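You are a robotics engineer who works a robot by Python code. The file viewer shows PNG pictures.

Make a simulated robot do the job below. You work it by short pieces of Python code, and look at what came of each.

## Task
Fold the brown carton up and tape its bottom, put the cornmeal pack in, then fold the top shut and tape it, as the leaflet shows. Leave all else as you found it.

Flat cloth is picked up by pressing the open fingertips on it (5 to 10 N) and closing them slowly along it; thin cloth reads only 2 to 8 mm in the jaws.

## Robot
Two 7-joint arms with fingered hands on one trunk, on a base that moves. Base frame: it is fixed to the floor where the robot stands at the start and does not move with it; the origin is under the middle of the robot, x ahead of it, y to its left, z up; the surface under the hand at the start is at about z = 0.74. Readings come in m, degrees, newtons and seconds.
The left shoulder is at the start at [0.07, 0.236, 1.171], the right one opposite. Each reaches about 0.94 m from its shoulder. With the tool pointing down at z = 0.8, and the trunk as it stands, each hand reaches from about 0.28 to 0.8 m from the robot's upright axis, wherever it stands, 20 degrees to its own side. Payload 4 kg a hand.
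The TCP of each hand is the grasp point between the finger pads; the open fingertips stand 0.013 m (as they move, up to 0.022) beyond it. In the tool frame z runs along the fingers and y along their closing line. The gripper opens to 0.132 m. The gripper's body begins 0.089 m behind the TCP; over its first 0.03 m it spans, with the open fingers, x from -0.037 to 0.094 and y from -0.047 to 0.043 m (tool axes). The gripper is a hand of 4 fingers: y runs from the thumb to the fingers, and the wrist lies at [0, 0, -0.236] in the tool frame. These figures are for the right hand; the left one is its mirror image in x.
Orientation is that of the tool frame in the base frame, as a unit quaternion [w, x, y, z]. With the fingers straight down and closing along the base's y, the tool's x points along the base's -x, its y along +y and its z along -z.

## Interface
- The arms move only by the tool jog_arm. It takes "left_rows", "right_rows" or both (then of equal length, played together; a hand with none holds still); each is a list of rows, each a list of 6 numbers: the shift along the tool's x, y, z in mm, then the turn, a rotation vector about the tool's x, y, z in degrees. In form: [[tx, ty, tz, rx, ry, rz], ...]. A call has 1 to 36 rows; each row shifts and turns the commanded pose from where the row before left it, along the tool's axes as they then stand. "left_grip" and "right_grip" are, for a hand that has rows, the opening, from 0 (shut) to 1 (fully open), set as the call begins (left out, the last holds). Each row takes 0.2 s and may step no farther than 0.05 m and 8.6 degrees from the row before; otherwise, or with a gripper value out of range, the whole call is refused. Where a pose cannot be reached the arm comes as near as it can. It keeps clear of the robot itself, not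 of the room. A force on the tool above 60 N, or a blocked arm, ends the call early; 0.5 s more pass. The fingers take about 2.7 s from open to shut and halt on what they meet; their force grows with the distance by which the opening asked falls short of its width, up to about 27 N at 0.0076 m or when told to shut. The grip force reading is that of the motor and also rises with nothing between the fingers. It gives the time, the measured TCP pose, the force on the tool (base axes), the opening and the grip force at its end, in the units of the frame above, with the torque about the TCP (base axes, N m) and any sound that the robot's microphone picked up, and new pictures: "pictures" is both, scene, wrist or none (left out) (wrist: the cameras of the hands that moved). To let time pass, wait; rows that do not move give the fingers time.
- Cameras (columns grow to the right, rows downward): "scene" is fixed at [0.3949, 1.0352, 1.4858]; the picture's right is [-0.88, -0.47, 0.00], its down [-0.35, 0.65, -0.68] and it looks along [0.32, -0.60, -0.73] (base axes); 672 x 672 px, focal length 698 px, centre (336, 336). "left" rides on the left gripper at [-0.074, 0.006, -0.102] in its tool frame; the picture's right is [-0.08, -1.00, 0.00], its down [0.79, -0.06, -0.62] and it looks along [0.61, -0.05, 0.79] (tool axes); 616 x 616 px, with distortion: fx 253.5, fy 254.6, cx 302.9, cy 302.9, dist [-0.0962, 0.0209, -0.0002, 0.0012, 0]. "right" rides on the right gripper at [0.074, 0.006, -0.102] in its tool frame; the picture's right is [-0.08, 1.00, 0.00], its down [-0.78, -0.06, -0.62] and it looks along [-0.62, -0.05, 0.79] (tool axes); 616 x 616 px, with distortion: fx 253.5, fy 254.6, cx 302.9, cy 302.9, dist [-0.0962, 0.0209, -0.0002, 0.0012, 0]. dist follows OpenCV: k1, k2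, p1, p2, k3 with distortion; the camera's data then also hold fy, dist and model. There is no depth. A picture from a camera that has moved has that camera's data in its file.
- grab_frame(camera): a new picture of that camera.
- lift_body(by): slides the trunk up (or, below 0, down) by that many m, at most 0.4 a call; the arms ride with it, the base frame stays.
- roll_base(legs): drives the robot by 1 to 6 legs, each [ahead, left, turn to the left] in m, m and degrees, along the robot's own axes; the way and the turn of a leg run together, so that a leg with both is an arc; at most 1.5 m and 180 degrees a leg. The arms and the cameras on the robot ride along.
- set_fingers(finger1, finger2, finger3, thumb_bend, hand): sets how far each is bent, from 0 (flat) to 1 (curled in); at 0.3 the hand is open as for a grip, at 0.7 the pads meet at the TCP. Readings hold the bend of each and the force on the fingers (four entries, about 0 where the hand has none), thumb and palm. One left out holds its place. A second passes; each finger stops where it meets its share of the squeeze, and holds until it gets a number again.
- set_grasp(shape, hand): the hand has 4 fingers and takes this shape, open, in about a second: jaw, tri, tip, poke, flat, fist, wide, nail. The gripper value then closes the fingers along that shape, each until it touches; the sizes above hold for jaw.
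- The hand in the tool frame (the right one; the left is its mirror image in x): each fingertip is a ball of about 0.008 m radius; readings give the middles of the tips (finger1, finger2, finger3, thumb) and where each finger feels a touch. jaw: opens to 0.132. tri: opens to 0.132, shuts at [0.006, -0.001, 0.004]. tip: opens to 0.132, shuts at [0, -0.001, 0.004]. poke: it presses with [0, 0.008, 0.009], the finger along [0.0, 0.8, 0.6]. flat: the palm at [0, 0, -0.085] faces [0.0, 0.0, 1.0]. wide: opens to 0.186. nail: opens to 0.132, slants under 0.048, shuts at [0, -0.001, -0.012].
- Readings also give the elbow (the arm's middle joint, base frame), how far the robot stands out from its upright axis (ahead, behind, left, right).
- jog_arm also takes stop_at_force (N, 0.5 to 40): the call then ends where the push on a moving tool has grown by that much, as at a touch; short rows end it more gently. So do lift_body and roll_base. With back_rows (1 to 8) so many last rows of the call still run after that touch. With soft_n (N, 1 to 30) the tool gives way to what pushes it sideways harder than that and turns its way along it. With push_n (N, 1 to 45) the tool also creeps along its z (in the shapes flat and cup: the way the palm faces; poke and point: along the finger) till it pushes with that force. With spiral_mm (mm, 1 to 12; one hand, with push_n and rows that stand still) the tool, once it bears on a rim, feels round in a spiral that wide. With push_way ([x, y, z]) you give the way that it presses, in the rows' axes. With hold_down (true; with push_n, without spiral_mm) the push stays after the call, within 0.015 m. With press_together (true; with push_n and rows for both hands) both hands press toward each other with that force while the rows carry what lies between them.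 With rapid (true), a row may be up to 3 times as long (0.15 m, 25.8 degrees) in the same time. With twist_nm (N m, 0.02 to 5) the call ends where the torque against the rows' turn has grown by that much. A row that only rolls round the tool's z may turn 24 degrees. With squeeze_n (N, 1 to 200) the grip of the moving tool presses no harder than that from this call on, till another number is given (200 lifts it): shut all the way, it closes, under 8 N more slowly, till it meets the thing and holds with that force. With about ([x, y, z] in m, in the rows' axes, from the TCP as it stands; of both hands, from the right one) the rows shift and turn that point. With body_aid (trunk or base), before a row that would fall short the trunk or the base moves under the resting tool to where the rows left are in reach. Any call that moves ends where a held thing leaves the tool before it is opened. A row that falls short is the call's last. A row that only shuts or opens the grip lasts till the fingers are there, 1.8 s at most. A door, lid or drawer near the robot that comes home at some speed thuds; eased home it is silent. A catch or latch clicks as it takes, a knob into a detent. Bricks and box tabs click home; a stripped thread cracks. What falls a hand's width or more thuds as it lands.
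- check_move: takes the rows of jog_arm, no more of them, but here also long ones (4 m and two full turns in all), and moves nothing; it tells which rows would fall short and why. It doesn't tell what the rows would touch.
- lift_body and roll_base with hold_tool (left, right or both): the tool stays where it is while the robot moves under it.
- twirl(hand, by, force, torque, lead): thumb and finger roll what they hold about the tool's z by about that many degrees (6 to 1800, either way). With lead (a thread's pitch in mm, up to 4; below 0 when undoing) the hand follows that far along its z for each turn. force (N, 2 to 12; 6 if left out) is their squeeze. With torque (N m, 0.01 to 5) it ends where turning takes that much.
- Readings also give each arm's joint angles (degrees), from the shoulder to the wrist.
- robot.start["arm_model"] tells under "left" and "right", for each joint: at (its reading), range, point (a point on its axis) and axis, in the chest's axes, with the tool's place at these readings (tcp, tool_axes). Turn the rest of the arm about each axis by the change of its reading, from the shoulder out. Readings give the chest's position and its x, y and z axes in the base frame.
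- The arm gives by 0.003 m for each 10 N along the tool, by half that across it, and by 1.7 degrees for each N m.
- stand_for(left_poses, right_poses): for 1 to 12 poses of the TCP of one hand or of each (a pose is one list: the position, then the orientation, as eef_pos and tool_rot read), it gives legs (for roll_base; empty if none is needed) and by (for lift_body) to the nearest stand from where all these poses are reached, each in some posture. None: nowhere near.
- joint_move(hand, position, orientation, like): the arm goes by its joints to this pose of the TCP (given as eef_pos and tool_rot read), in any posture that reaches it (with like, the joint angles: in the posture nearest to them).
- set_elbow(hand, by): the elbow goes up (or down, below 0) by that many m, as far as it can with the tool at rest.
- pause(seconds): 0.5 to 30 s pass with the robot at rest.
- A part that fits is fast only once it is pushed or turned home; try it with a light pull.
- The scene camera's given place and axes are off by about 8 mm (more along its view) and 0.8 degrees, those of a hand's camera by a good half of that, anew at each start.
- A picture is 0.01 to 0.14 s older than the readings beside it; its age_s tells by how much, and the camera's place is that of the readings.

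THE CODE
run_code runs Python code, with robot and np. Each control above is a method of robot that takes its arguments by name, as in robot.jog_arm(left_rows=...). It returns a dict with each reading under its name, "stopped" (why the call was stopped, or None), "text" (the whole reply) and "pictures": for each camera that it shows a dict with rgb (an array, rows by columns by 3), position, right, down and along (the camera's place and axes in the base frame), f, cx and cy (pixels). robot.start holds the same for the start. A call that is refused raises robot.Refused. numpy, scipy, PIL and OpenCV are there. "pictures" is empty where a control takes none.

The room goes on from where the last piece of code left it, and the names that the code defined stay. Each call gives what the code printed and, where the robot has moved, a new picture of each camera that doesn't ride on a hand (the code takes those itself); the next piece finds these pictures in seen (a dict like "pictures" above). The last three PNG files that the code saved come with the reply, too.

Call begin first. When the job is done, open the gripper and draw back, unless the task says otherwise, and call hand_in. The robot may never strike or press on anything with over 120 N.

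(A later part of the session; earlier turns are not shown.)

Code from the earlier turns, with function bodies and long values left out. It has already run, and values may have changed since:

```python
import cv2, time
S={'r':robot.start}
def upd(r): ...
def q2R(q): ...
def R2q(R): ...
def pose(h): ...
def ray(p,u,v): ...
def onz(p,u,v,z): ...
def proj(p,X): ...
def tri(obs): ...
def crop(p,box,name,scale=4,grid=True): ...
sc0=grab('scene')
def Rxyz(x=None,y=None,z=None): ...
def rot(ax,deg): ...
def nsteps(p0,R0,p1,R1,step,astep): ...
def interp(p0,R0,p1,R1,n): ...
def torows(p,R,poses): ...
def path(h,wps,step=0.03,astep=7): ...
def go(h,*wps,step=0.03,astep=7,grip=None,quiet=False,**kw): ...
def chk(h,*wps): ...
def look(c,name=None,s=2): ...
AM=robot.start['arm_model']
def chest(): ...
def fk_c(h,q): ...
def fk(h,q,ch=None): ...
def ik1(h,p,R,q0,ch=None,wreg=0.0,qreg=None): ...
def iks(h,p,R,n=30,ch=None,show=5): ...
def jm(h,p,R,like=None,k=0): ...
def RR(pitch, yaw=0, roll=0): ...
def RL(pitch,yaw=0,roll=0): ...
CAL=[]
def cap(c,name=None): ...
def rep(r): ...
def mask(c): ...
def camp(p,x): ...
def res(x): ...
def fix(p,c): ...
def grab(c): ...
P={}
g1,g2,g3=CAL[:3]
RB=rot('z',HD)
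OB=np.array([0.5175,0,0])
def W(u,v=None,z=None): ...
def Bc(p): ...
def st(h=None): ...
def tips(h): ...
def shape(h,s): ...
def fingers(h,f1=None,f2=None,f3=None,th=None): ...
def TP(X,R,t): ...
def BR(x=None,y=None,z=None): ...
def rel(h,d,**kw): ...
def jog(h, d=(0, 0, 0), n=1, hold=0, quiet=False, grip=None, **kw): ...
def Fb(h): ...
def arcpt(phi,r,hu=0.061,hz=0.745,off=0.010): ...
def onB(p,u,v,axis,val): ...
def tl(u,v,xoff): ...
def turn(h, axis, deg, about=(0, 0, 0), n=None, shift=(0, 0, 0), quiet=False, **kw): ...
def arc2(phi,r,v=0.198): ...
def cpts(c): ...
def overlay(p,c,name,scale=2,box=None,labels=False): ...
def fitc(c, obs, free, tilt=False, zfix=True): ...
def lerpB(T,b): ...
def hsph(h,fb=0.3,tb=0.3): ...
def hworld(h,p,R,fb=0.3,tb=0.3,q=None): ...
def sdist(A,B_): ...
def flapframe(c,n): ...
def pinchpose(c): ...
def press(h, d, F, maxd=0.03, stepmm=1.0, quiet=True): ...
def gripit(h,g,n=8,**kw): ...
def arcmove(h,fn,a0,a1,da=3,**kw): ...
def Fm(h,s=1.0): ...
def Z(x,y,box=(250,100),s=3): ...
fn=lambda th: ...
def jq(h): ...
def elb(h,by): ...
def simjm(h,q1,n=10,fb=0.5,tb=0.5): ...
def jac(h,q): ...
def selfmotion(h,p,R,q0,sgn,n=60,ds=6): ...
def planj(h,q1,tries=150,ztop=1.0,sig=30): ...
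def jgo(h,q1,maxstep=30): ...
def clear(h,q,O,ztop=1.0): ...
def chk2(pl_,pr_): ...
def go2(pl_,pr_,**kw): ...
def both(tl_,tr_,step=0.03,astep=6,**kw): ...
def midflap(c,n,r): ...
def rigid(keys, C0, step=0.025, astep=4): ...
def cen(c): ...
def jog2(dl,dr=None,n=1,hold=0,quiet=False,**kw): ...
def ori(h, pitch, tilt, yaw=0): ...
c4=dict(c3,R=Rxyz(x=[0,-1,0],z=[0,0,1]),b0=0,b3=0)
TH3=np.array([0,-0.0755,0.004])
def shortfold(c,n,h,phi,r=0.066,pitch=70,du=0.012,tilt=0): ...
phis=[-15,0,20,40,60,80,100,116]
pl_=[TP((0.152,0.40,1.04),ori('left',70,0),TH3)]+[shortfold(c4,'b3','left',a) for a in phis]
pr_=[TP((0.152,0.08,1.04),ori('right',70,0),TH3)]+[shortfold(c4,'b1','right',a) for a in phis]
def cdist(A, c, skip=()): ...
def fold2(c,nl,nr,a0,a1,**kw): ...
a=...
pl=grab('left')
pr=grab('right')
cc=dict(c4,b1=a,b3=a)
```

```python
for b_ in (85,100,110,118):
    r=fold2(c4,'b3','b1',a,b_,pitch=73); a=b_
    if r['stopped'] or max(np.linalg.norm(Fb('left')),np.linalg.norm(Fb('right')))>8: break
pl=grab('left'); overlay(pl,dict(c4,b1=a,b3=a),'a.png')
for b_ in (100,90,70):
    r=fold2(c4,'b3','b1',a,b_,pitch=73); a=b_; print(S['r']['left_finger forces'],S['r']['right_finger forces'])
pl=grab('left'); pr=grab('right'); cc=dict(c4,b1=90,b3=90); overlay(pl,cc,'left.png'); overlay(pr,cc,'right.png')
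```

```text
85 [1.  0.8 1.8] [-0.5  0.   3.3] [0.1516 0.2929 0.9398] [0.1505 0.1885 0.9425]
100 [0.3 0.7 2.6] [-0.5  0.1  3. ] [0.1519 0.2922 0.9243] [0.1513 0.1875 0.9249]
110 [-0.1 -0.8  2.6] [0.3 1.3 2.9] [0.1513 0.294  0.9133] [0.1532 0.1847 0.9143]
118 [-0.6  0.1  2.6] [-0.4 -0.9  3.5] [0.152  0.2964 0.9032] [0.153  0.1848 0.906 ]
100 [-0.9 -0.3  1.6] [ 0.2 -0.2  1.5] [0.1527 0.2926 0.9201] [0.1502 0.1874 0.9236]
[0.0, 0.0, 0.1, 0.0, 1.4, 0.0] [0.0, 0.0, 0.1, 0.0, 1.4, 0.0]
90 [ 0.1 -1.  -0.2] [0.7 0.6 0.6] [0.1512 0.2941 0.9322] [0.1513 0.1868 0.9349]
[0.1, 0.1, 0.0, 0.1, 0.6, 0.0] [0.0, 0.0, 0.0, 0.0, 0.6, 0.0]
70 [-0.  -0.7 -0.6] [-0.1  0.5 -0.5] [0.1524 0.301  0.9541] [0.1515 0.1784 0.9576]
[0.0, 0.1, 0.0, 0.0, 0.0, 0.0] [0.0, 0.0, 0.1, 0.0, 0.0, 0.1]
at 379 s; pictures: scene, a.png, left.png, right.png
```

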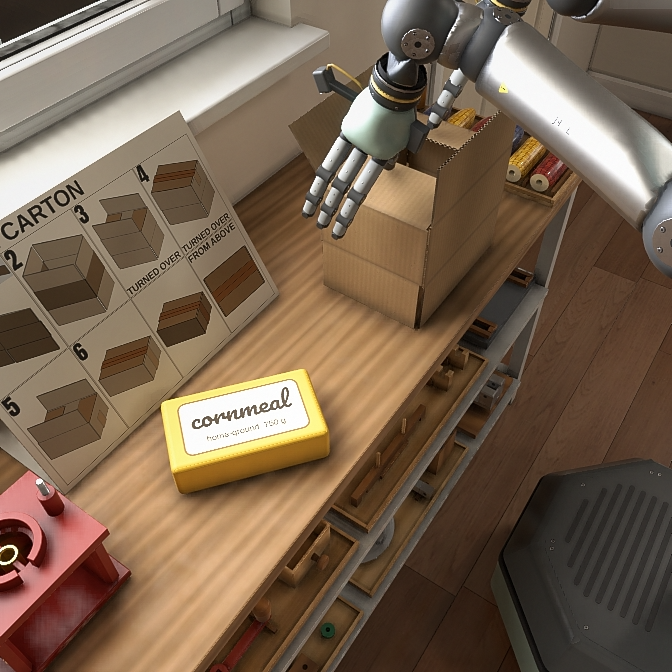

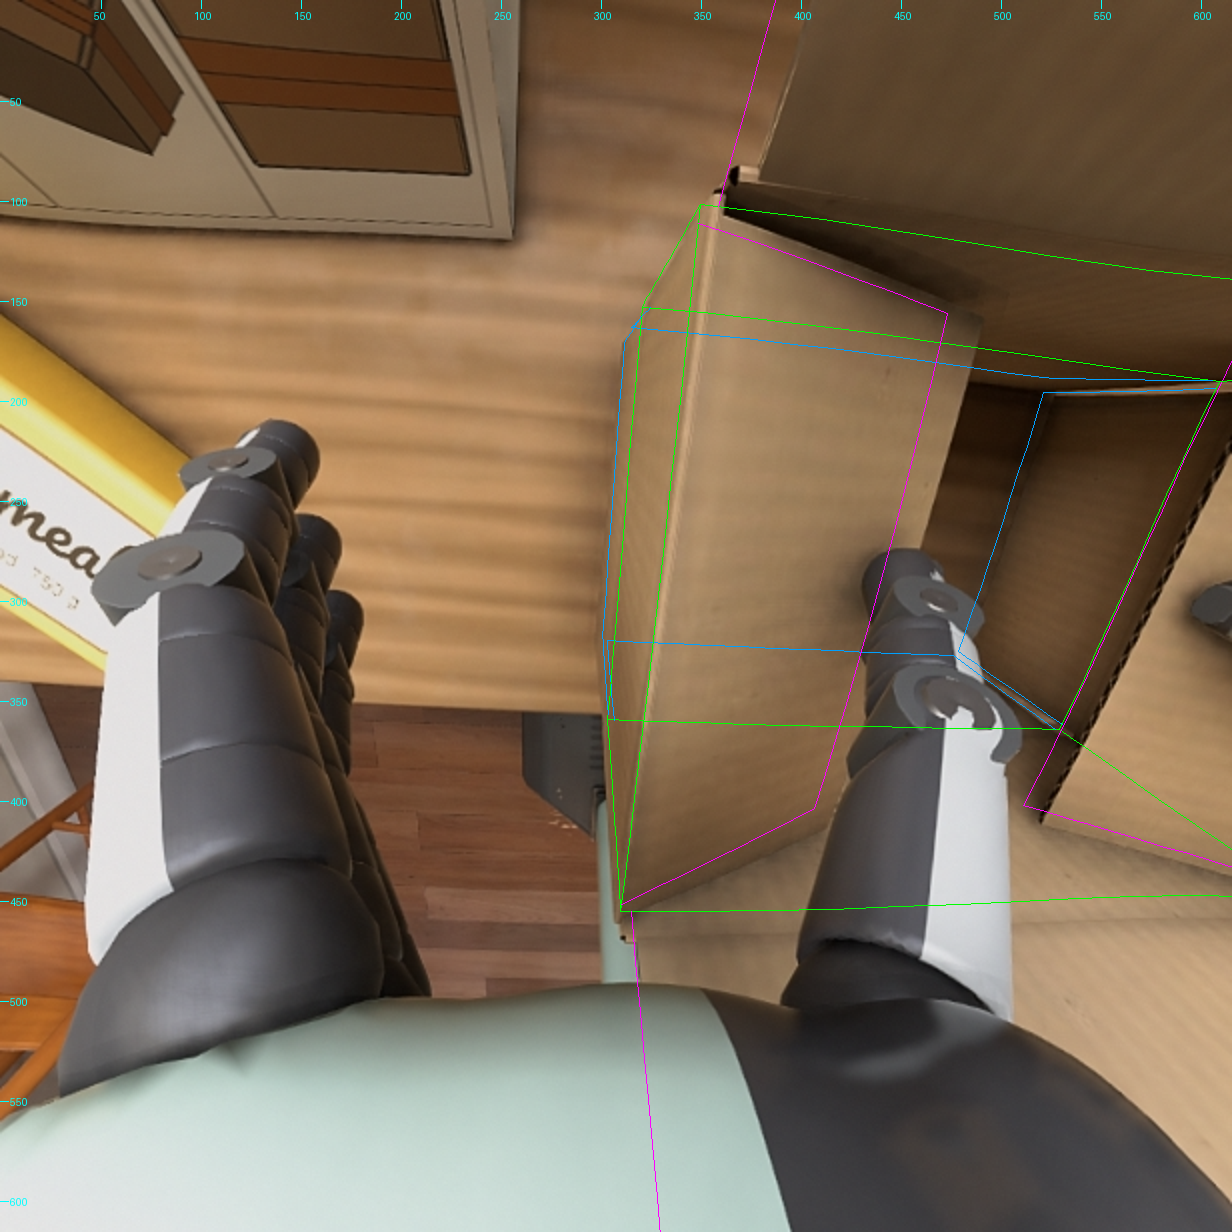

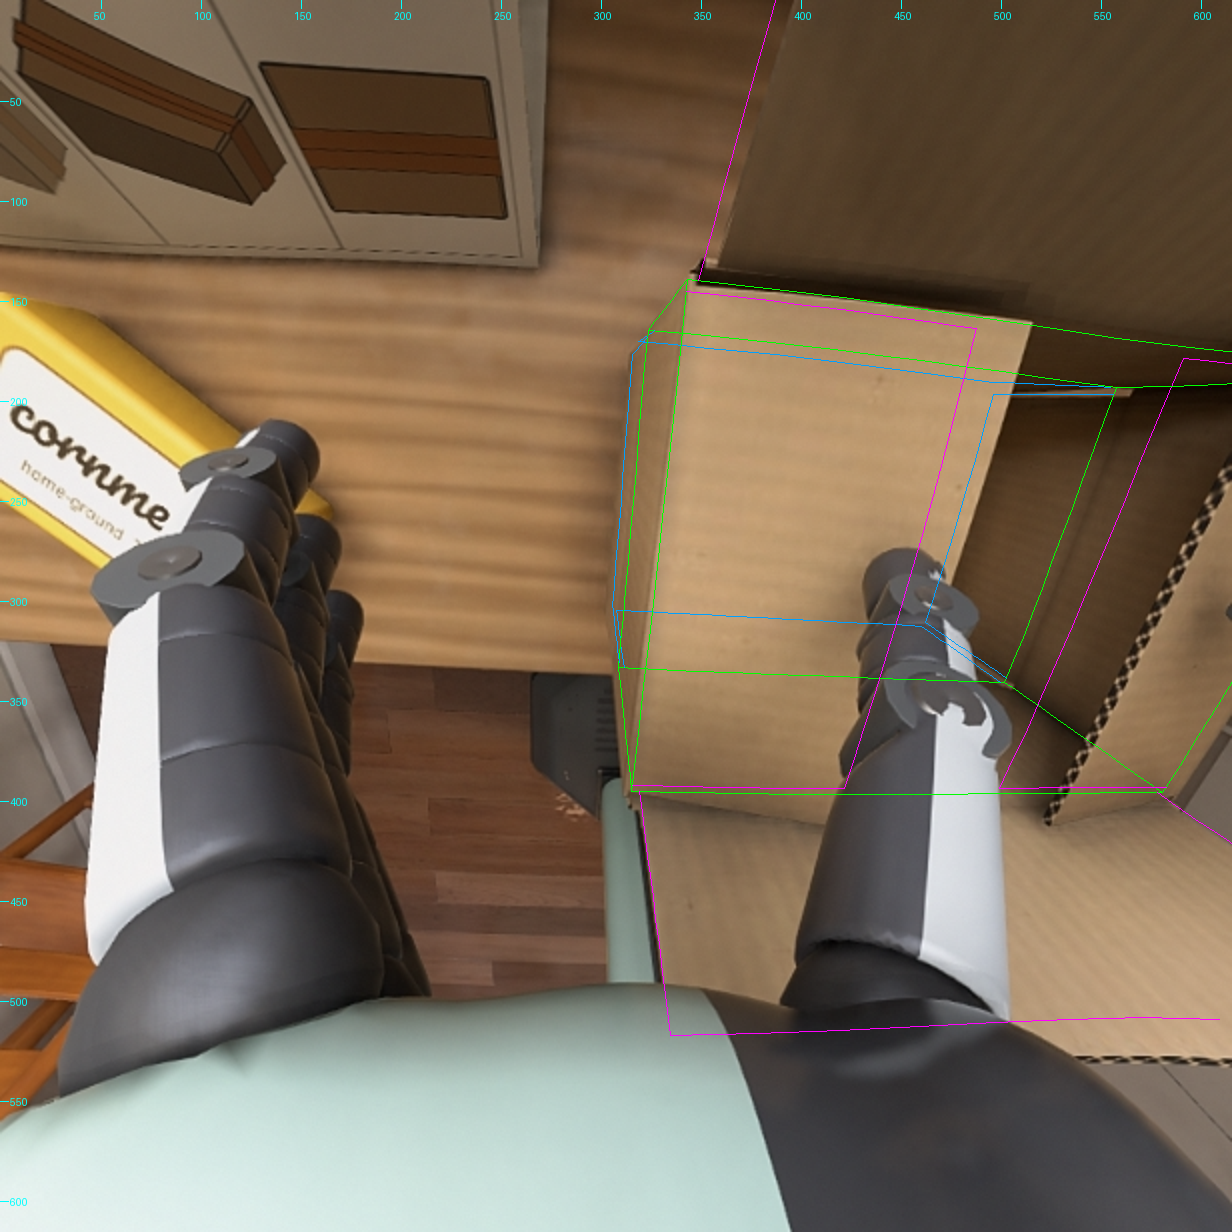

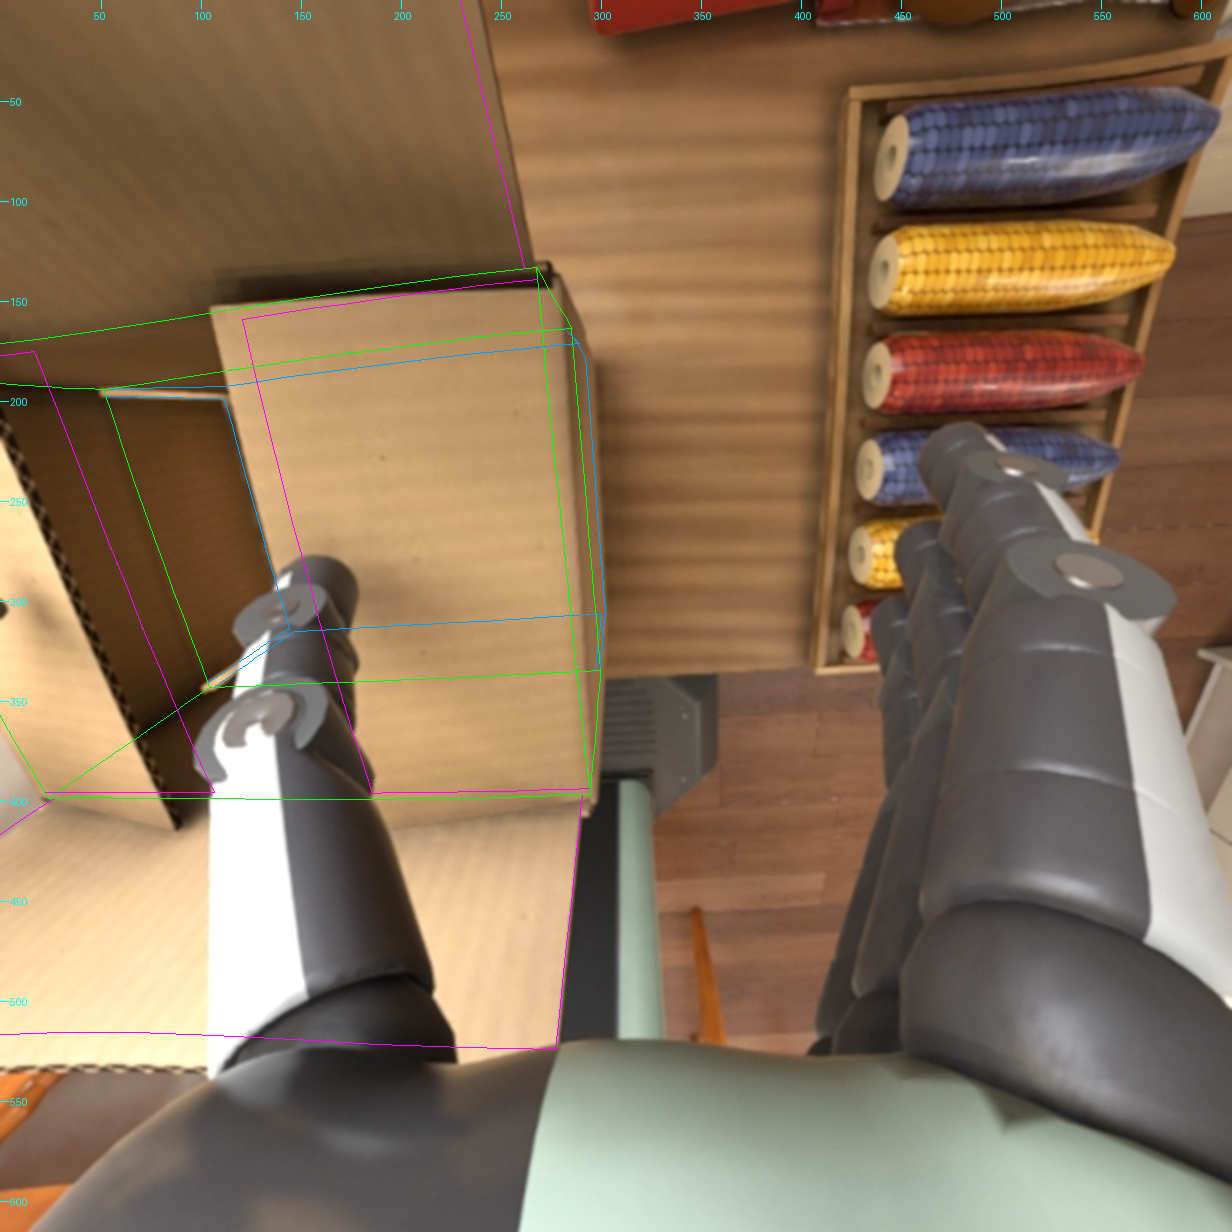

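```python
b15=CAL[15]; a16=CAL[16]
z6=lambda x,y:Z(x,y,(400,10),6); z7=lambda x,y:Z(x,y,(310,60),7)
for n,o in dict(farleft=[(b15,*z6(290,510)),(sc0,*z7(135,642)),(g3,37,302)],nearleft=[(b15,*z6(315,582)),(sc0,*z7(203,668)),(g3,37,318)],
  farright=[(b15,*z6(765,477)),(sc0,*z7(378,420)),(g1,280,288),(g2,254,272)],nearright=[(b15,*z6(778,545)),(sc0,*z7(436,442))],
  botnearleft=[(b15,*z6(237,673)),(sc0,*z7(205,758))]).items():
    X,e=tri(o); print(n,Bc(X),e)
for n in ['rollc','roller','blade','traycorner','benchcorner','leaflet']: print(n,Bc(P[n]))
print('roll rim',[onB(g3,u,v,2,0.793).round(4) for u,v in [(151.5,262),(273,250),(215,196.5),(215,321)]])
print('roller rim',[onB(g3,u,v,2,0.797).round(4) for u,v in [(329,313),(360,313),(344.5,298),(344.5,328.5)]])
print('blade',[onB(g3,u,v,2,0.796).round(4) for u,v in [(326.5,283),(345,297)]])
print('plate',[onB(g2,u,v,2,0.742).round(4) for u,v in [(251,263),(254,306),(345,307),(400,311)]])
crop(g3,(290,260,380,345),'a.png',12); crop(a16,(490,40,570,130),'b.png',12)
```

```text
farleft [0.391  0.1015 0.7841] [0.0002, 0.0013, 0.0012]
nearleft [0.3733 0.0987 0.7832] [0.0007, 0.001, 0.0012]
farright [ 0.3987 -0.0257  0.7846] [0.0002, 0.0015, 0.0021, 0.0018]
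nearright [ 0.3838 -0.0299  0.7814] [0.0001, 0.0001]
botnearleft [0.3681 0.1046 0.7601] [0.0, 0.0]
rollc [ 0.4207 -0.0839  0.7988]
roller [ 0.368  -0.1902  0.7984]
blade [ 0.3909 -0.1787  0.7955]
traycorner [ 0.3426 -0.026   0.752 ]
benchcorner [ 0.4701 -0.2114  0.741 ]
leaflet [0.2629 0.4181 0.746 ]
roll rim [array([ 0.4181, -0.0296,  0.793 ]), array([ 0.4214, -0.1368,  0.793 ]), array([ 0.4736, -0.0859,  0.793 ]), array([ 0.3655, -0.0885,  0.793 ])]
roller rim [array([ 0.3681, -0.1796,  0.797 ]), array([ 0.3672, -0.203 ,  0.797 ]), array([ 0.3791, -0.1919,  0.797 ]), array([ 0.356 , -0.1907,  0.797 ])]
blade [array([ 0.3915, -0.1788,  0.796 ]), array([ 0.38  , -0.1924,  0.796 ])]
plate [array([ 0.4298, -0.0084,  0.742 ]), array([ 0.3762, -0.0141,  0.742 ]), array([ 0.3708, -0.1149,  0.742 ]), array([ 0.3637, -0.1738,  0.742 ])]
at 379 s; pictures: a.png, b.png
```

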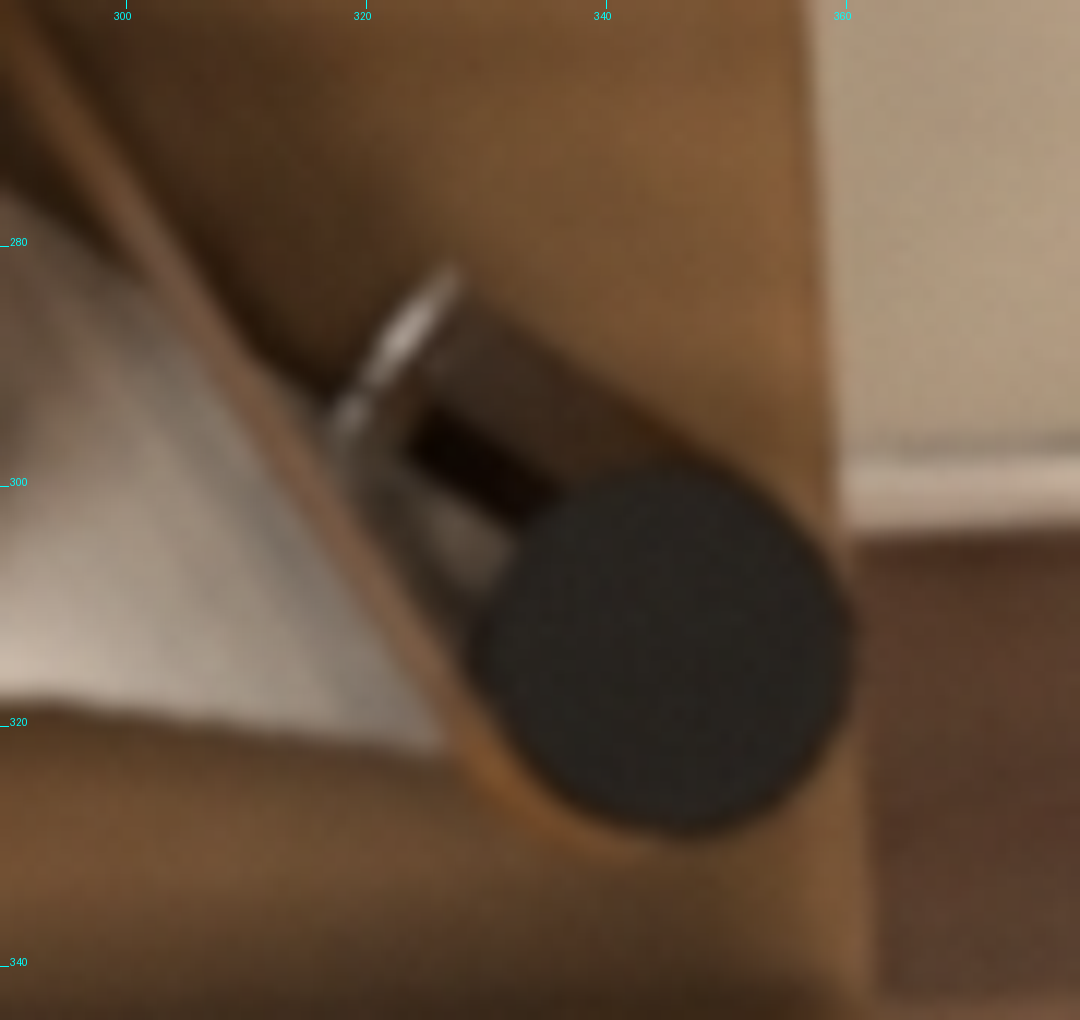

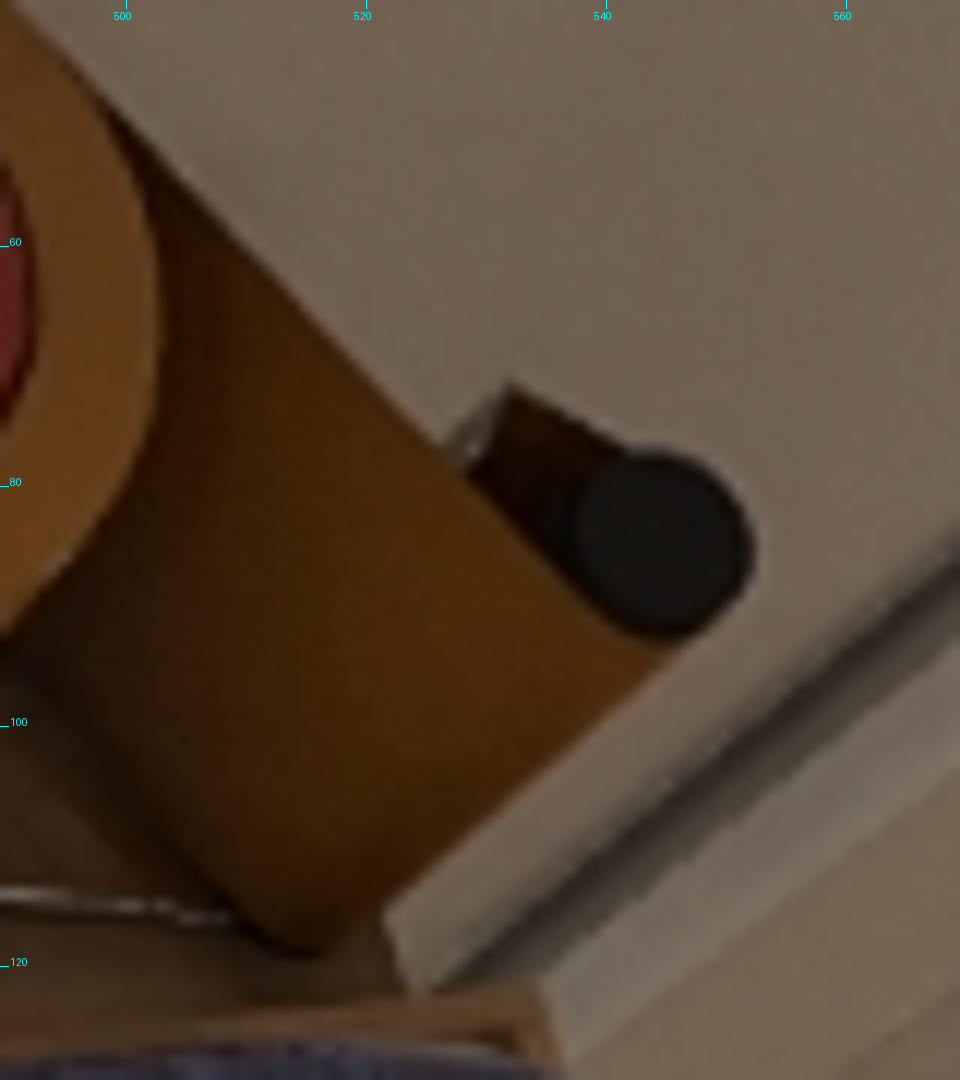

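```python
def ikc(h,p,R,q0,ch,iters=6):
    rg=np.array(AM[h]['range']); q,e=ik1(h,p,R,q0,ch)
    for k in range(iters):
        g=1/(q-rg[:,0]+2)**2-1/(rg[:,1]-q+2)**2
        v=np.linalg.svd(jac(h,q))[2][-1]; s=v@g
        q2,e2=ik1(h,p,R,q+v*np.sign(s)*min(5,abs(s)*8000),ch)
        if e2>1e-3 and e2>e: break
        q,e=q2,e2
    return q,e
def margin(h,q): rg=np.array(AM[h]['range']); return np.minimum(q-rg[:,0],rg[:,1]-q).min()
ROL=np.array([-0.198,-0.034,0.004])   # roller centre in the tool frame (planned)
def gunpose(X,lam,m,rol=None):
    # m: horizontal direction of travel (bench frame); lam: lean of the handle toward m
    m=np.array([m[0],m[1],0.]); m/=np.linalg.norm(m); k=np.array([0,0,1.]); l=np.radians(lam)
    x=k*np.cos(l)+m*np.sin(l); y=k*np.sin(l)-m*np.cos(l)
    return TP(X,RB@Rxyz(x=x,y=y),ROL if rol is None else rol)
def seampath(ctr,yaw,ztop):
    m=np.array([np.cos(np.radians(yaw)),np.sin(np.radians(yaw)),0]); c=np.array([ctr[0],ctr[1],ztop])
    keys=[(-0.134,-0.05,-25),(-0.134,0,-18),(-0.12,0.012,5),(-0.06,0.012,25),(0.0,0.012,30),(0.04,0.012,50),(0.12,0.012,65),(0.134,0,85),(0.134,-0.055,95),(0.134,-0.055,60),(0.134,-0.055,30)]
    return [gunpose(c+m*s+[0,0,dz],lam,m) for s,dz,lam in keys]
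def stand(u,v,z,hd=0): return (W(u,v,z),RB@rot('z',hd))
print(Bc(chest()[0]))
def evalpath(h,ps,ch,seeds):
    best=None
    for q in seeds:
        qs=[];ms=[]
        for p,R in ps:
            q,e=ikc(h,p,R,q,ch,3); qs.append(q); ms.append(margin(h,q) if e<1e-3 else -e*1000)
        if best is None or min(ms)>min(best[1]): best=(qs,ms)
    return best
seeds=[np.array([30,20,-60,70,20,0,100.]),np.array([40,10,-20,60,60,0,80.])]
t0=time.time(); out=[]
for yaw in (180,155,135):
    ps=seampath((0.13,0.22),yaw,0.93)
    for u in (-0.42,-0.33):
        for v in (0.05,0.2,0.35):
            for z in (1.25,1.44):
                qs,ms=evalpath('right',ps,stand(u,v,z),seeds[:1]); out.append((min(ms),yaw,u,v,z,np.round(ms)))
out.sort(key=lambda a:-a[0])
for o in out[:14]: print(o[1:5],o[5])
print(time.time()-t0)
```

```text
[-0.4208  0.2063  1.4427]
(135, -0.42, 0.35, 1.44) [25. 30. 45. 32. 24. 22. 27. 43. 40. 38. 27.]
(155, -0.33, 0.05, 1.44) [33. 35. 47. 36. 31. 34. 35. 29. 21. 32. 37.]
(155, -0.33, 0.2, 1.44) [31. 33. 47. 28. 21. 20. 26. 42. 44. 36. 25.]
(135, -0.33, 0.2, 1.44) [23. 27. 30. 20. 19. 26. 35. 28. 19. 32. 33.]
(155, -0.42, 0.05, 1.25) [26. 27. 38. 32. 24. 19. 20. 30. 32. 26. 20.]
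(135, -0.42, 0.2, 1.44) [27. 31. 45. 32. 28. 32. 34. 27. 18. 31. 38.]
(155, -0.33, 0.35, 1.44) [29. 35. 46. 31. 21. 17. 20. 35. 48. 30. 21.]
(135, -0.33, 0.35, 1.44) [17. 23. 36. 20. 14. 16. 25. 42. 41. 35. 21.]
(155, -0.33, 0.05, 1.25) [19. 21. 34. 17. 11. 10. 17. 28. 32. 23. 13.]
(135, -0.42, 0.2, 1.25) [11. 15. 28. 13.  8.  8. 17. 29. 30. 23. 12.]
(135, -0.33, 0.05, 1.25) [17. 21. 16. 12. 15. 15.  6.  5.  5.  9. 13.]
(135, -0.42, 0.05, 1.25) [20. 24. 32. 25. 24. 20.  7.  5.  5.  9. 15.]
(180, -0.33, 0.05, 1.25) [16. 27. 36. 34. 20.  7. -1.  9. 24.  8.  7.]
(155, -0.42, 0.2, 1.25) [24. 25. 34. 25. 13.  3. -2. 10. 24.  7.  4.]
11.093525648117065
at 379 s; pictures: none, as the robot has not moved
```

```python
c4=dict(c4,b1=81,b3=81,b0=-3,b2=-37)
jog2((0,0.02,0.09),(0,-0.02,0.09),n=4)
go('right',(W(0.14,-0.06,1.05),ori('right',65,0)),quiet=True)
def turnc(c,deg,ctr):
    C=cen(c); Q=rot('z',deg); d=dict(c); d['R']=Q@c['R']; d['o']=np.array([ctr[0],ctr[1],C[2]])+Q@(c['o']-C); return d
def pinchb0(c,t):
    r0_,d,f,no=flapframe(c,'b0'); X=midflap(c,'b0',0.055)
    return TP(X,RB@Rxyz(y=-no,z=-f*np.cos(np.radians(t))+d*np.sin(np.radians(t))),[0,0,0.004])
c5=turnc(c4,65,(0.135,0.22))
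for t in (25,10,0):
    p,R=pinchb0(c4,t); print(t,Bc(p),(RB.T@R)[:,2])
    chk('left',(p-0.07*R[:,2],R),(p,R),pinchb0(turnc(c4,32,(0.138,0.23)),t),pinchb0(c5,t))
print(jq('left'))
```

```text
left B [0.1501 0.3987 1.048 ] z [ 0.29 -0.   -0.96] y [ 0.  1. -0.] F [0.6 0.1 0.1] w 0.1317 gf 0.1 ff [0.0, 0.0, 0.1, 0.1, 0.0, 0.0]
right B [0.1505 0.0836 1.051 ] z [ 0.29 -0.   -0.96] y [-0. -1.  0.] F [-0.1  0.2 -0.6] w 0.1316 gf 0.1 ff [0.0, 0.0, 0.0, 0.1, 0.0, 0.0]
25 [0.0519 0.2418 0.981 ] [ 0.0474 -0.4226 -0.9051]
9 rows: left hand would fall short: row 4, 5, 6, 7, 8, 9 (row 4: the arm would meet the robot's body; short by 0.027 m and 16.0 degrees; another posture of the arm reaches the last pose; with body_aid the robot looks for a place from which the rows are in reach)
left fingertips at the last pose, as now bent (base frame): [[0.689, 0.179, 0.991], [0.671, 0.19, 0.981], [0.654, 0.201, 0.971], [0.593, 0.063, 0.974]]
10 [0.0519 0.2408 0.9813] [ 0.0515 -0.1736 -0.9835]
9 rows: left hand would fall short: row 4 (row 4: joint 6 at its end (1 is at the shoulder); short by 0.032 m and 16.0 degrees; another posture of the arm reaches the last pose; with body_aid the robot looks for a place from which the rows are in reach)
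left fingertips at the last pose, as now bent (base frame): [[0.69, 0.178, 0.985], [0.671, 0.19, 0.981], [0.652, 0.202, 0.977], [0.593, 0.063, 0.974]]
0 [0.0519 0.2401 0.9814] [ 0.0523 -0.     -0.9986]
9 rows: left hand would fall short: row 3, 4, 5, 9 (row 3: joint 6 at its end (1 is at the shoulder); short by 0.021 m and 10.0 degrees; another posture of the arm reaches the last pose; with body_aid the robot looks for a place from which the rows are in reach)
left fingertips at the last pose, as now bent (base frame): [[0.691, 0.178, 0.981], [0.671, 0.19, 0.981], [0.652, 0.202, 0.981], [0.593, 0.063, 0.974]]
[  21.5   13.1  -28.2  104.4   50.3 -108.3   68.5]
at 382 s; pictures: scene
```

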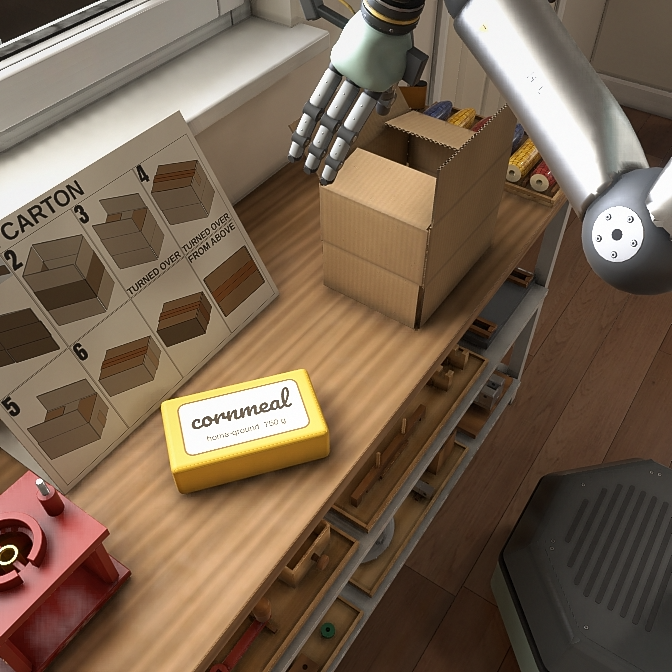

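```python
def pinchb0(c,t):
    r0_,d,f,no=flapframe(c,'b0'); X=r0_+0.045*d+0.055*f
    return TP(X,RB@Rxyz(y=-no,z=-f*np.cos(np.radians(t))+d*np.sin(np.radians(t))),[0,0,0.004])
for t in (70,55):
    p,R=pinchb0(c4,t); print(t,Bc(p),(RB.T@R)[:,2])
    chk('left',(W(0.10,0.46,1.04),RL(45,-30,20)),(p-0.08*R[:,2],R),(p,R),pinchb0(turnc(c4,32,(0.138,0.23)),t),pinchb0(c5,t))
    print(cdist(hworld('left',p,R,0.58,0.58),c4,('b0',)))
    iks('left',p,R,show=3)
```

```text
70 [0.052  0.3163 0.9787] [ 0.0179 -0.9397 -0.3416]
11 rows: left hand would fall short: row 3, 4, 5, 6, 7, 8, 9, 10, 11 (row 3: the arm would meet the robot's body; short by 0.026 m and 17.0 degrees; another posture of the arm reaches the last pose; with body_aid the robot looks for a place from which the rows are in reach)
left fingertips at the last pose, as now bent (base frame): [[0.616, 0.222, 1.003], [0.61, 0.227, 0.982], [0.604, 0.233, 0.96], [0.531, 0.101, 0.974]]
(0.018, 'b3', 18)
54 [ 47.  52. -86.  83. -23.  42. 118.] elbow [0.42 0.71 1.28]
48 [ 40.  50. -72.  82. -36.  40. 111.] elbow [0.4  0.71 1.26]
40 [ 34.  48. -62.  81. -44.  38. 106.] elbow [0.39 0.7  1.24]
55 [0.052  0.3158 0.9797] [ 0.03   -0.8192 -0.5728]
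10 rows: left hand would fall short: row 3, 4, 5, 6, 7, 8, 9, 10 (row 3: the arm would meet the robot's body; short by 0.026 m and 17.0 degrees; another posture of the arm reaches the last pose; with body_aid the robot looks for a place from which the rows are in reach)
left fingertips at the last pose, as now bent (base frame): [[0.621, 0.22, 1.0], [0.61, 0.228, 0.982], [0.599, 0.235, 0.963], [0.531, 0.101, 0.974]]
(0.021, 'b3', 18)
49 [ 51.  54. -83.  94. -35.  23. 121.] elbow [0.42 0.72 1.3 ]
40 [ 42.  52. -69.  92. -44.  21. 116.] elbow [0.41 0.72 1.27]
34 [ 35.  50. -59.  91. -50.  18. 112.] elbow [0.39 0.71 1.25]
at 382 s; pictures: scene
```

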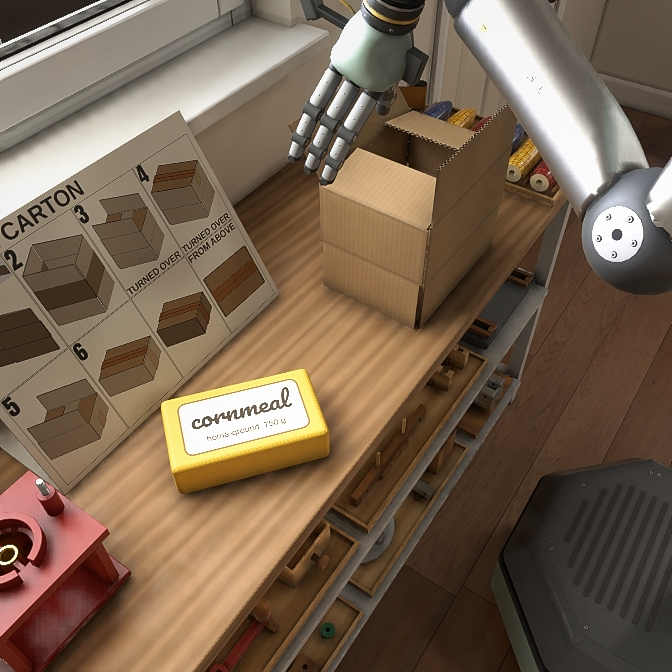

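```python
BOX={'bench':([0,-0.21,0.0],[0.47,1.2,0.74]),'wall':([0.47,-2,0],[1,2,3]),'sill':([0.425,0.06,0.945],[0.5,1.5,0.99]),'tray':([0,-0.21,0.7],[0.345,-0.026,0.79]),
     'pack':([0.03,0.53,0.7],[0.26,0.79,0.80]),'mill':([0.03,0.88,0.7],[0.3,1.2,1.0])}
def envdist(A,c=None,skip=()):
    best=(9,None)
    for k,(lo,hi) in BOX.items():
        if k in skip: continue
        D=np.linalg.norm(A[:,:3]-np.clip(A[:,:3],lo,hi),axis=1)-A[:,3]
        if D.min()<best[0]: best=(round(float(D.min()),3),k,int(D.argmin()))
    o=np.array([0.263,0.418,0.742]); e1=np.array([0,0.44,0]); e2=np.array([0.151,0,0.271])
    s=np.clip((A[:,:3]-o)@e1/(e1@e1),0,1); t=np.clip((A[:,:3]-o)@e2/(e2@e2),0,1)
    D=np.linalg.norm(A[:,:3]-(o+s[:,None]*e1+t[:,None]*e2),axis=1)-A[:,3]
    if D.min()<best[0]: best=(round(float(D.min()),3),'leaflet',int(D.argmin()))
    if c is not None:
        b=cdist(A,c,skip)
        if b[0]<best[0]: best=b
    return best
CUR={'c':c4}
def clear(h,q,O,ztop=None):
    p,R,pts=fk(h,q); A=hworld(h,p,R,0.3,0.3); pb=(pts-OB)@RB
    A=np.vstack([A[::3],A[-8:],[list(pb[4]+(pb[3]-pb[4])*t)+[0.055] for t in np.linspace(0,1,5)]])
    cb=Bc(chest()[0]); d2=(np.linalg.norm(A[:,:2]-cb[:2],axis=1)-A[:,3]-0.13).min(); b=Bc(p)
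    return min(envdist(A,CUR['c'])[0],d2,sdist(A,O)[0],0.7-abs(b[1]-cb[1]),b[0]+0.45,1.35-b[2])
def reposture(h,p,R,like=None,run=True,need=0.03):
    if like is None: q1=iks(h,p,R,show=0)[0][1]
    else: q1,e=ikc(h,p,R,np.array(like,float),None); print('ik err',round(e,4))
    print('to',q1.round()); qm=planj(h,q1,tries=120)
    oh='left' if h=='right' else 'right'; O=hworld(oh,*pose(oh),0.3,0.3,jq(oh)); q0=jq(h)
    cl=min(clear(h,a+(b-a)*t,O) for a,b in ((q0,qm),(qm,q1)) for t in np.linspace(0.15,1,12))
    print('min clearance',round(cl,3))
    if run and cl>=need:
        jgo(h,qm)
        if np.abs(jq(h)-qm).max()<25: jgo(h,q1)
    return q1,qm
p,R=pinchb0(c4,62)
reposture('left',p-0.12*R[:,2]+[0,0,0.02],R,like=[50,54,-83,94,-35,23,121])
st()
```

```text
ik err 0.0001
to [ 52.  67. -78.  93. -40.  42. 116.]
clearance 0.075 [ 33.  69. -71.  77.  29. -13. 115.] start 0.098 end 0.096
min clearance 0.072
[0.224 0.52  1.05 ] [ 25.   27.6 -40.1  98.   45.8 -85.4  80.3] dq 1.0
[0.273 0.619 1.075] [ 26.9  40.8 -49.3  91.6  41.2 -61.2  89.9] dq 2.0
[0.289 0.704 1.091] [ 29.9  55.6 -60.1  85.3  34.8 -37.7 102.9] dq 1.0
[0.253 0.794 1.081] [ 28.7  69.3 -65.4  78.9  28.3 -13.1 112.8] dq 6.0
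[0.244 0.632 1.036] [ 35.2  69.1 -68.5  84.9   6.    4.6 113.6] dq 1.0
[0.165 0.5   1.025] [ 41.6  68.2 -69.8  89.6 -19.1  22.7 114.2] dq 4.0
[0.048 0.422 1.056] [ 48.   67.4 -72.1  94.1 -42.6  40.5 115.5] dq 6.0
left B [0.0481 0.422  1.0558] z [ 0.03 -0.88 -0.47] y [1.   0.   0.05] F [-0.5 -0.1  0. ] w 0.1317 gf 0.0 ff [0.0, 0.1, 0.0, 0.0, 0.0, 0.1]
right B [ 0.1397 -0.0594  1.0506] z [ 0.42 -0.   -0.91] y [ 0. -1.  0.] F [-0.   0.4  0. ] w 0.1316 gf 0.0 ff [0.0, 0.1, 0.0, 0.0, 0.0, 0.0]
at 392 s; pictures: scene
```

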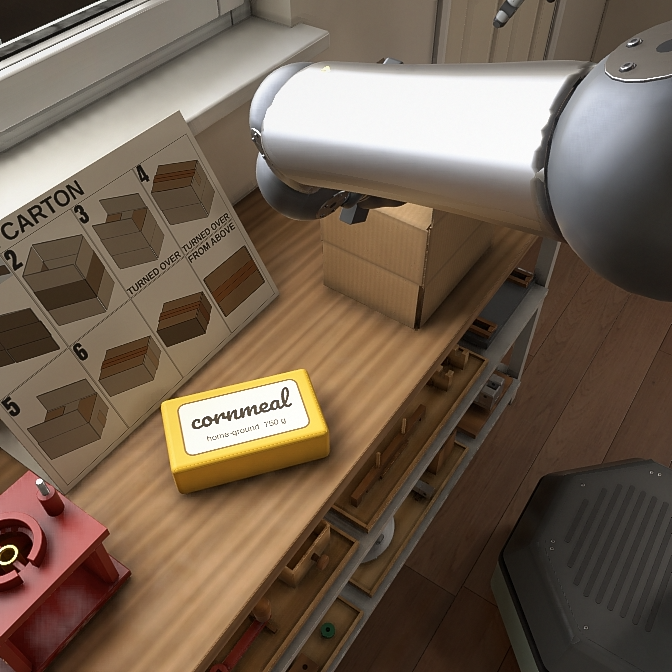

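```python
p,R=pinchb0(c4,62)
go('left',(p-0.08*R[:,2],R),grip=0.3); upd(robot.pause(seconds=1.5))
pl=grab('left'); overlay(pl,c4,'left.png')
go('left',(p,R),step=0.012,stop_at_force=2)
wps=[pinchb0(turnc(c4,65*t,(0.14-0.005*t,0.24-0.02*t)),62) for t in np.linspace(0,1,7)[1:]]
chk('left',*wps)
```

```text
left B [0.0496 0.3864 1.0174] z [ 0.02 -0.88 -0.47] y [ 1.   -0.    0.05] F [-1.2  0.2  0. ] w 0.0548 gf 0.0 ff [0.0, 0.0, 0.1, 0.0, 0.1, 0.0]
left B [0.0503 0.3145 0.9793] z [ 0.02 -0.88 -0.47] y [ 1.   -0.    0.05] F [-1.  -0.   0.9] w 0.0415 gf 0.1 ff [0.1, 0.1, 0.0, 0.1, 0.0, 0.1]
6 rows: every row is in reach
left fingertips at the last pose, as now bent (base frame): [[0.593, 0.184, 0.998], [0.585, 0.191, 0.978], [0.576, 0.197, 0.958], [0.553, 0.142, 0.975]]
at 399 s; pictures: scene, left.png
```

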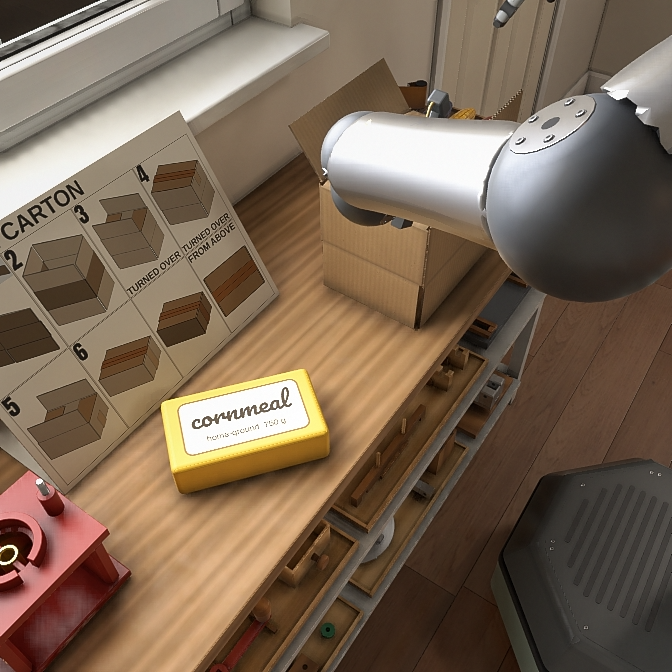

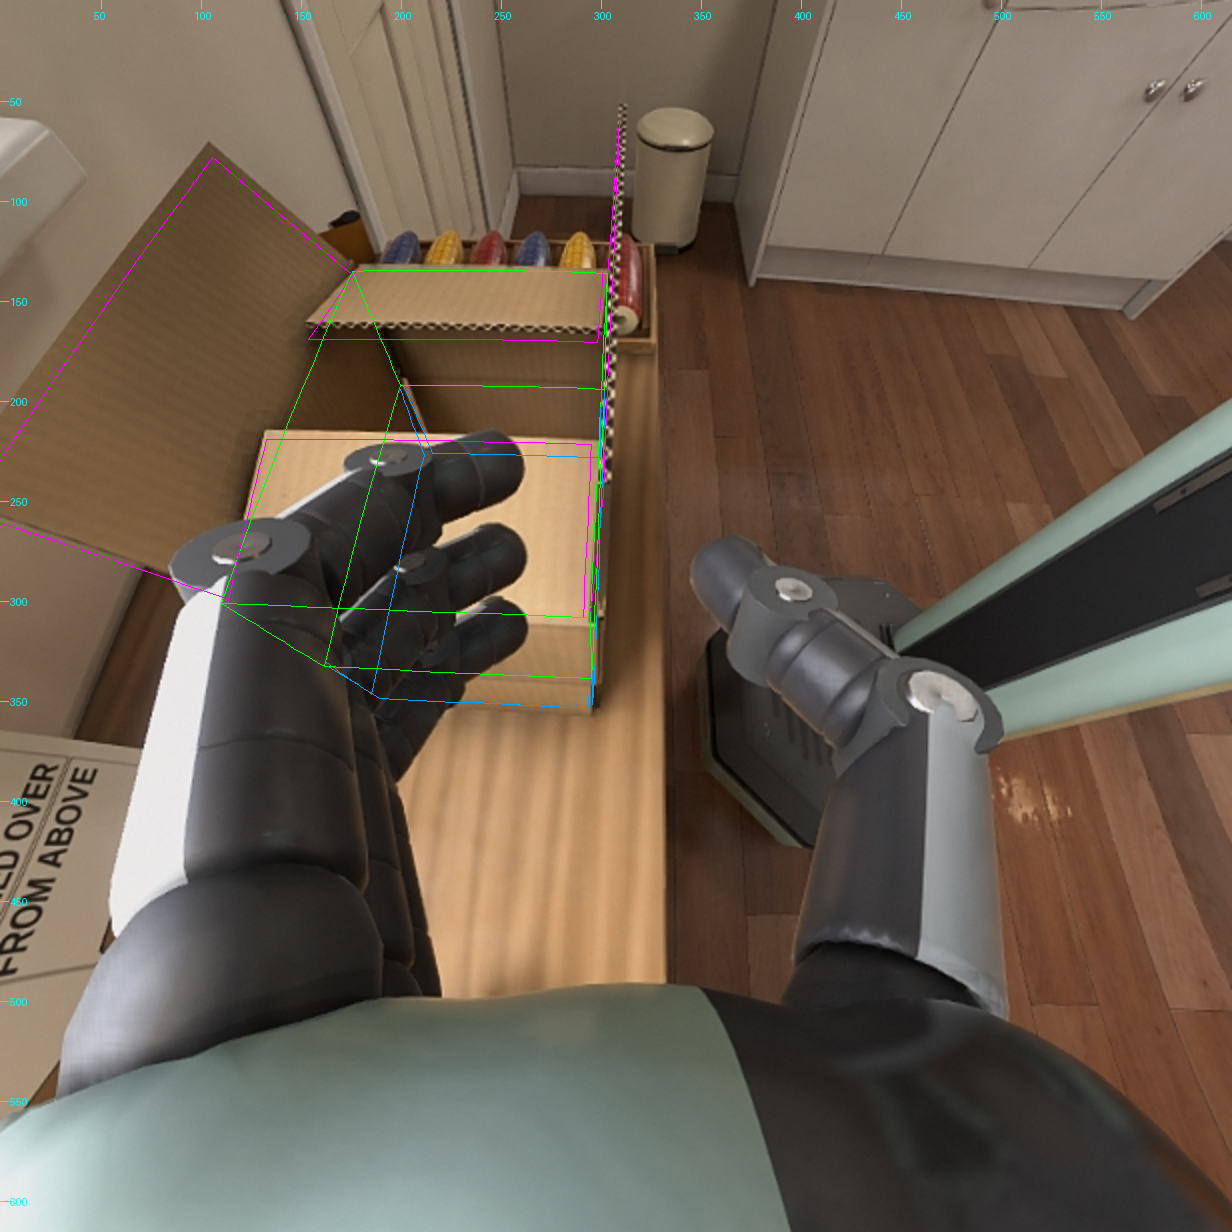

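```python
gripit('left',0,squeeze_n=16)
wps=[pinchb0(turnc(c4,65*t,(0.14+0.012*np.sin(t*2.7),0.24-0.02*t)),62) for t in np.linspace(0,1,7)[1:]]
go('left',*wps,step=0.01,astep=3)
gripit('left',0.35)
c5=turnc(c4,65,(0.145,0.22))
p,R=pose('left'); go('left',(p-0.07*R[:,2]+[0,0,0.04],R))
print(jq('left'))
pl=grab('left'); overlay(pl,c5,'left.png',labels=True); pr=grab('right'); overlay(pr,c5,'right.png',labels=True); ps=grab('scene')
```

```text
left B [0.0508 0.3148 0.9795] z [ 0.03 -0.88 -0.47] y [1.   0.   0.05] F [0.5 0.5 0.5] w 0.001 gf 16.2 ff [3.0, 5.4, 4.5, 0.0, 13.0, 0.0]
left B [0.0375 0.1728 0.979 ] z [ 0.81 -0.35 -0.47] y [0.43 0.9  0.06] F [ 0.3 -0.2  2.1] w 0.0011 gf 16.4 ff [1.3, 6.3, 6.0, 0.0, 14.4, 0.0]
left B [0.0379 0.1737 0.9788] z [ 0.81 -0.35 -0.47] y [0.43 0.9  0.06] F [ 0.6  0.9 -0.8] w 0.0462 gf 0.1 ff [0.1, 0.1, 0.0, 0.1, 0.1, 0.0]
left B [-0.0189  0.1988  1.051 ] z [ 0.8  -0.35 -0.48] y [0.43 0.9  0.06] F [ 0.5  0.1 -0.5] w 0.0462 gf 0.1 ff [0.0, 0.0, 0.0, 0.0, 0.0, 0.0]
[  2.4  29.2 -77.  129.1  58.3 -41.5  80.8]
at 412 s; pictures: scene, left.png, right.png
```

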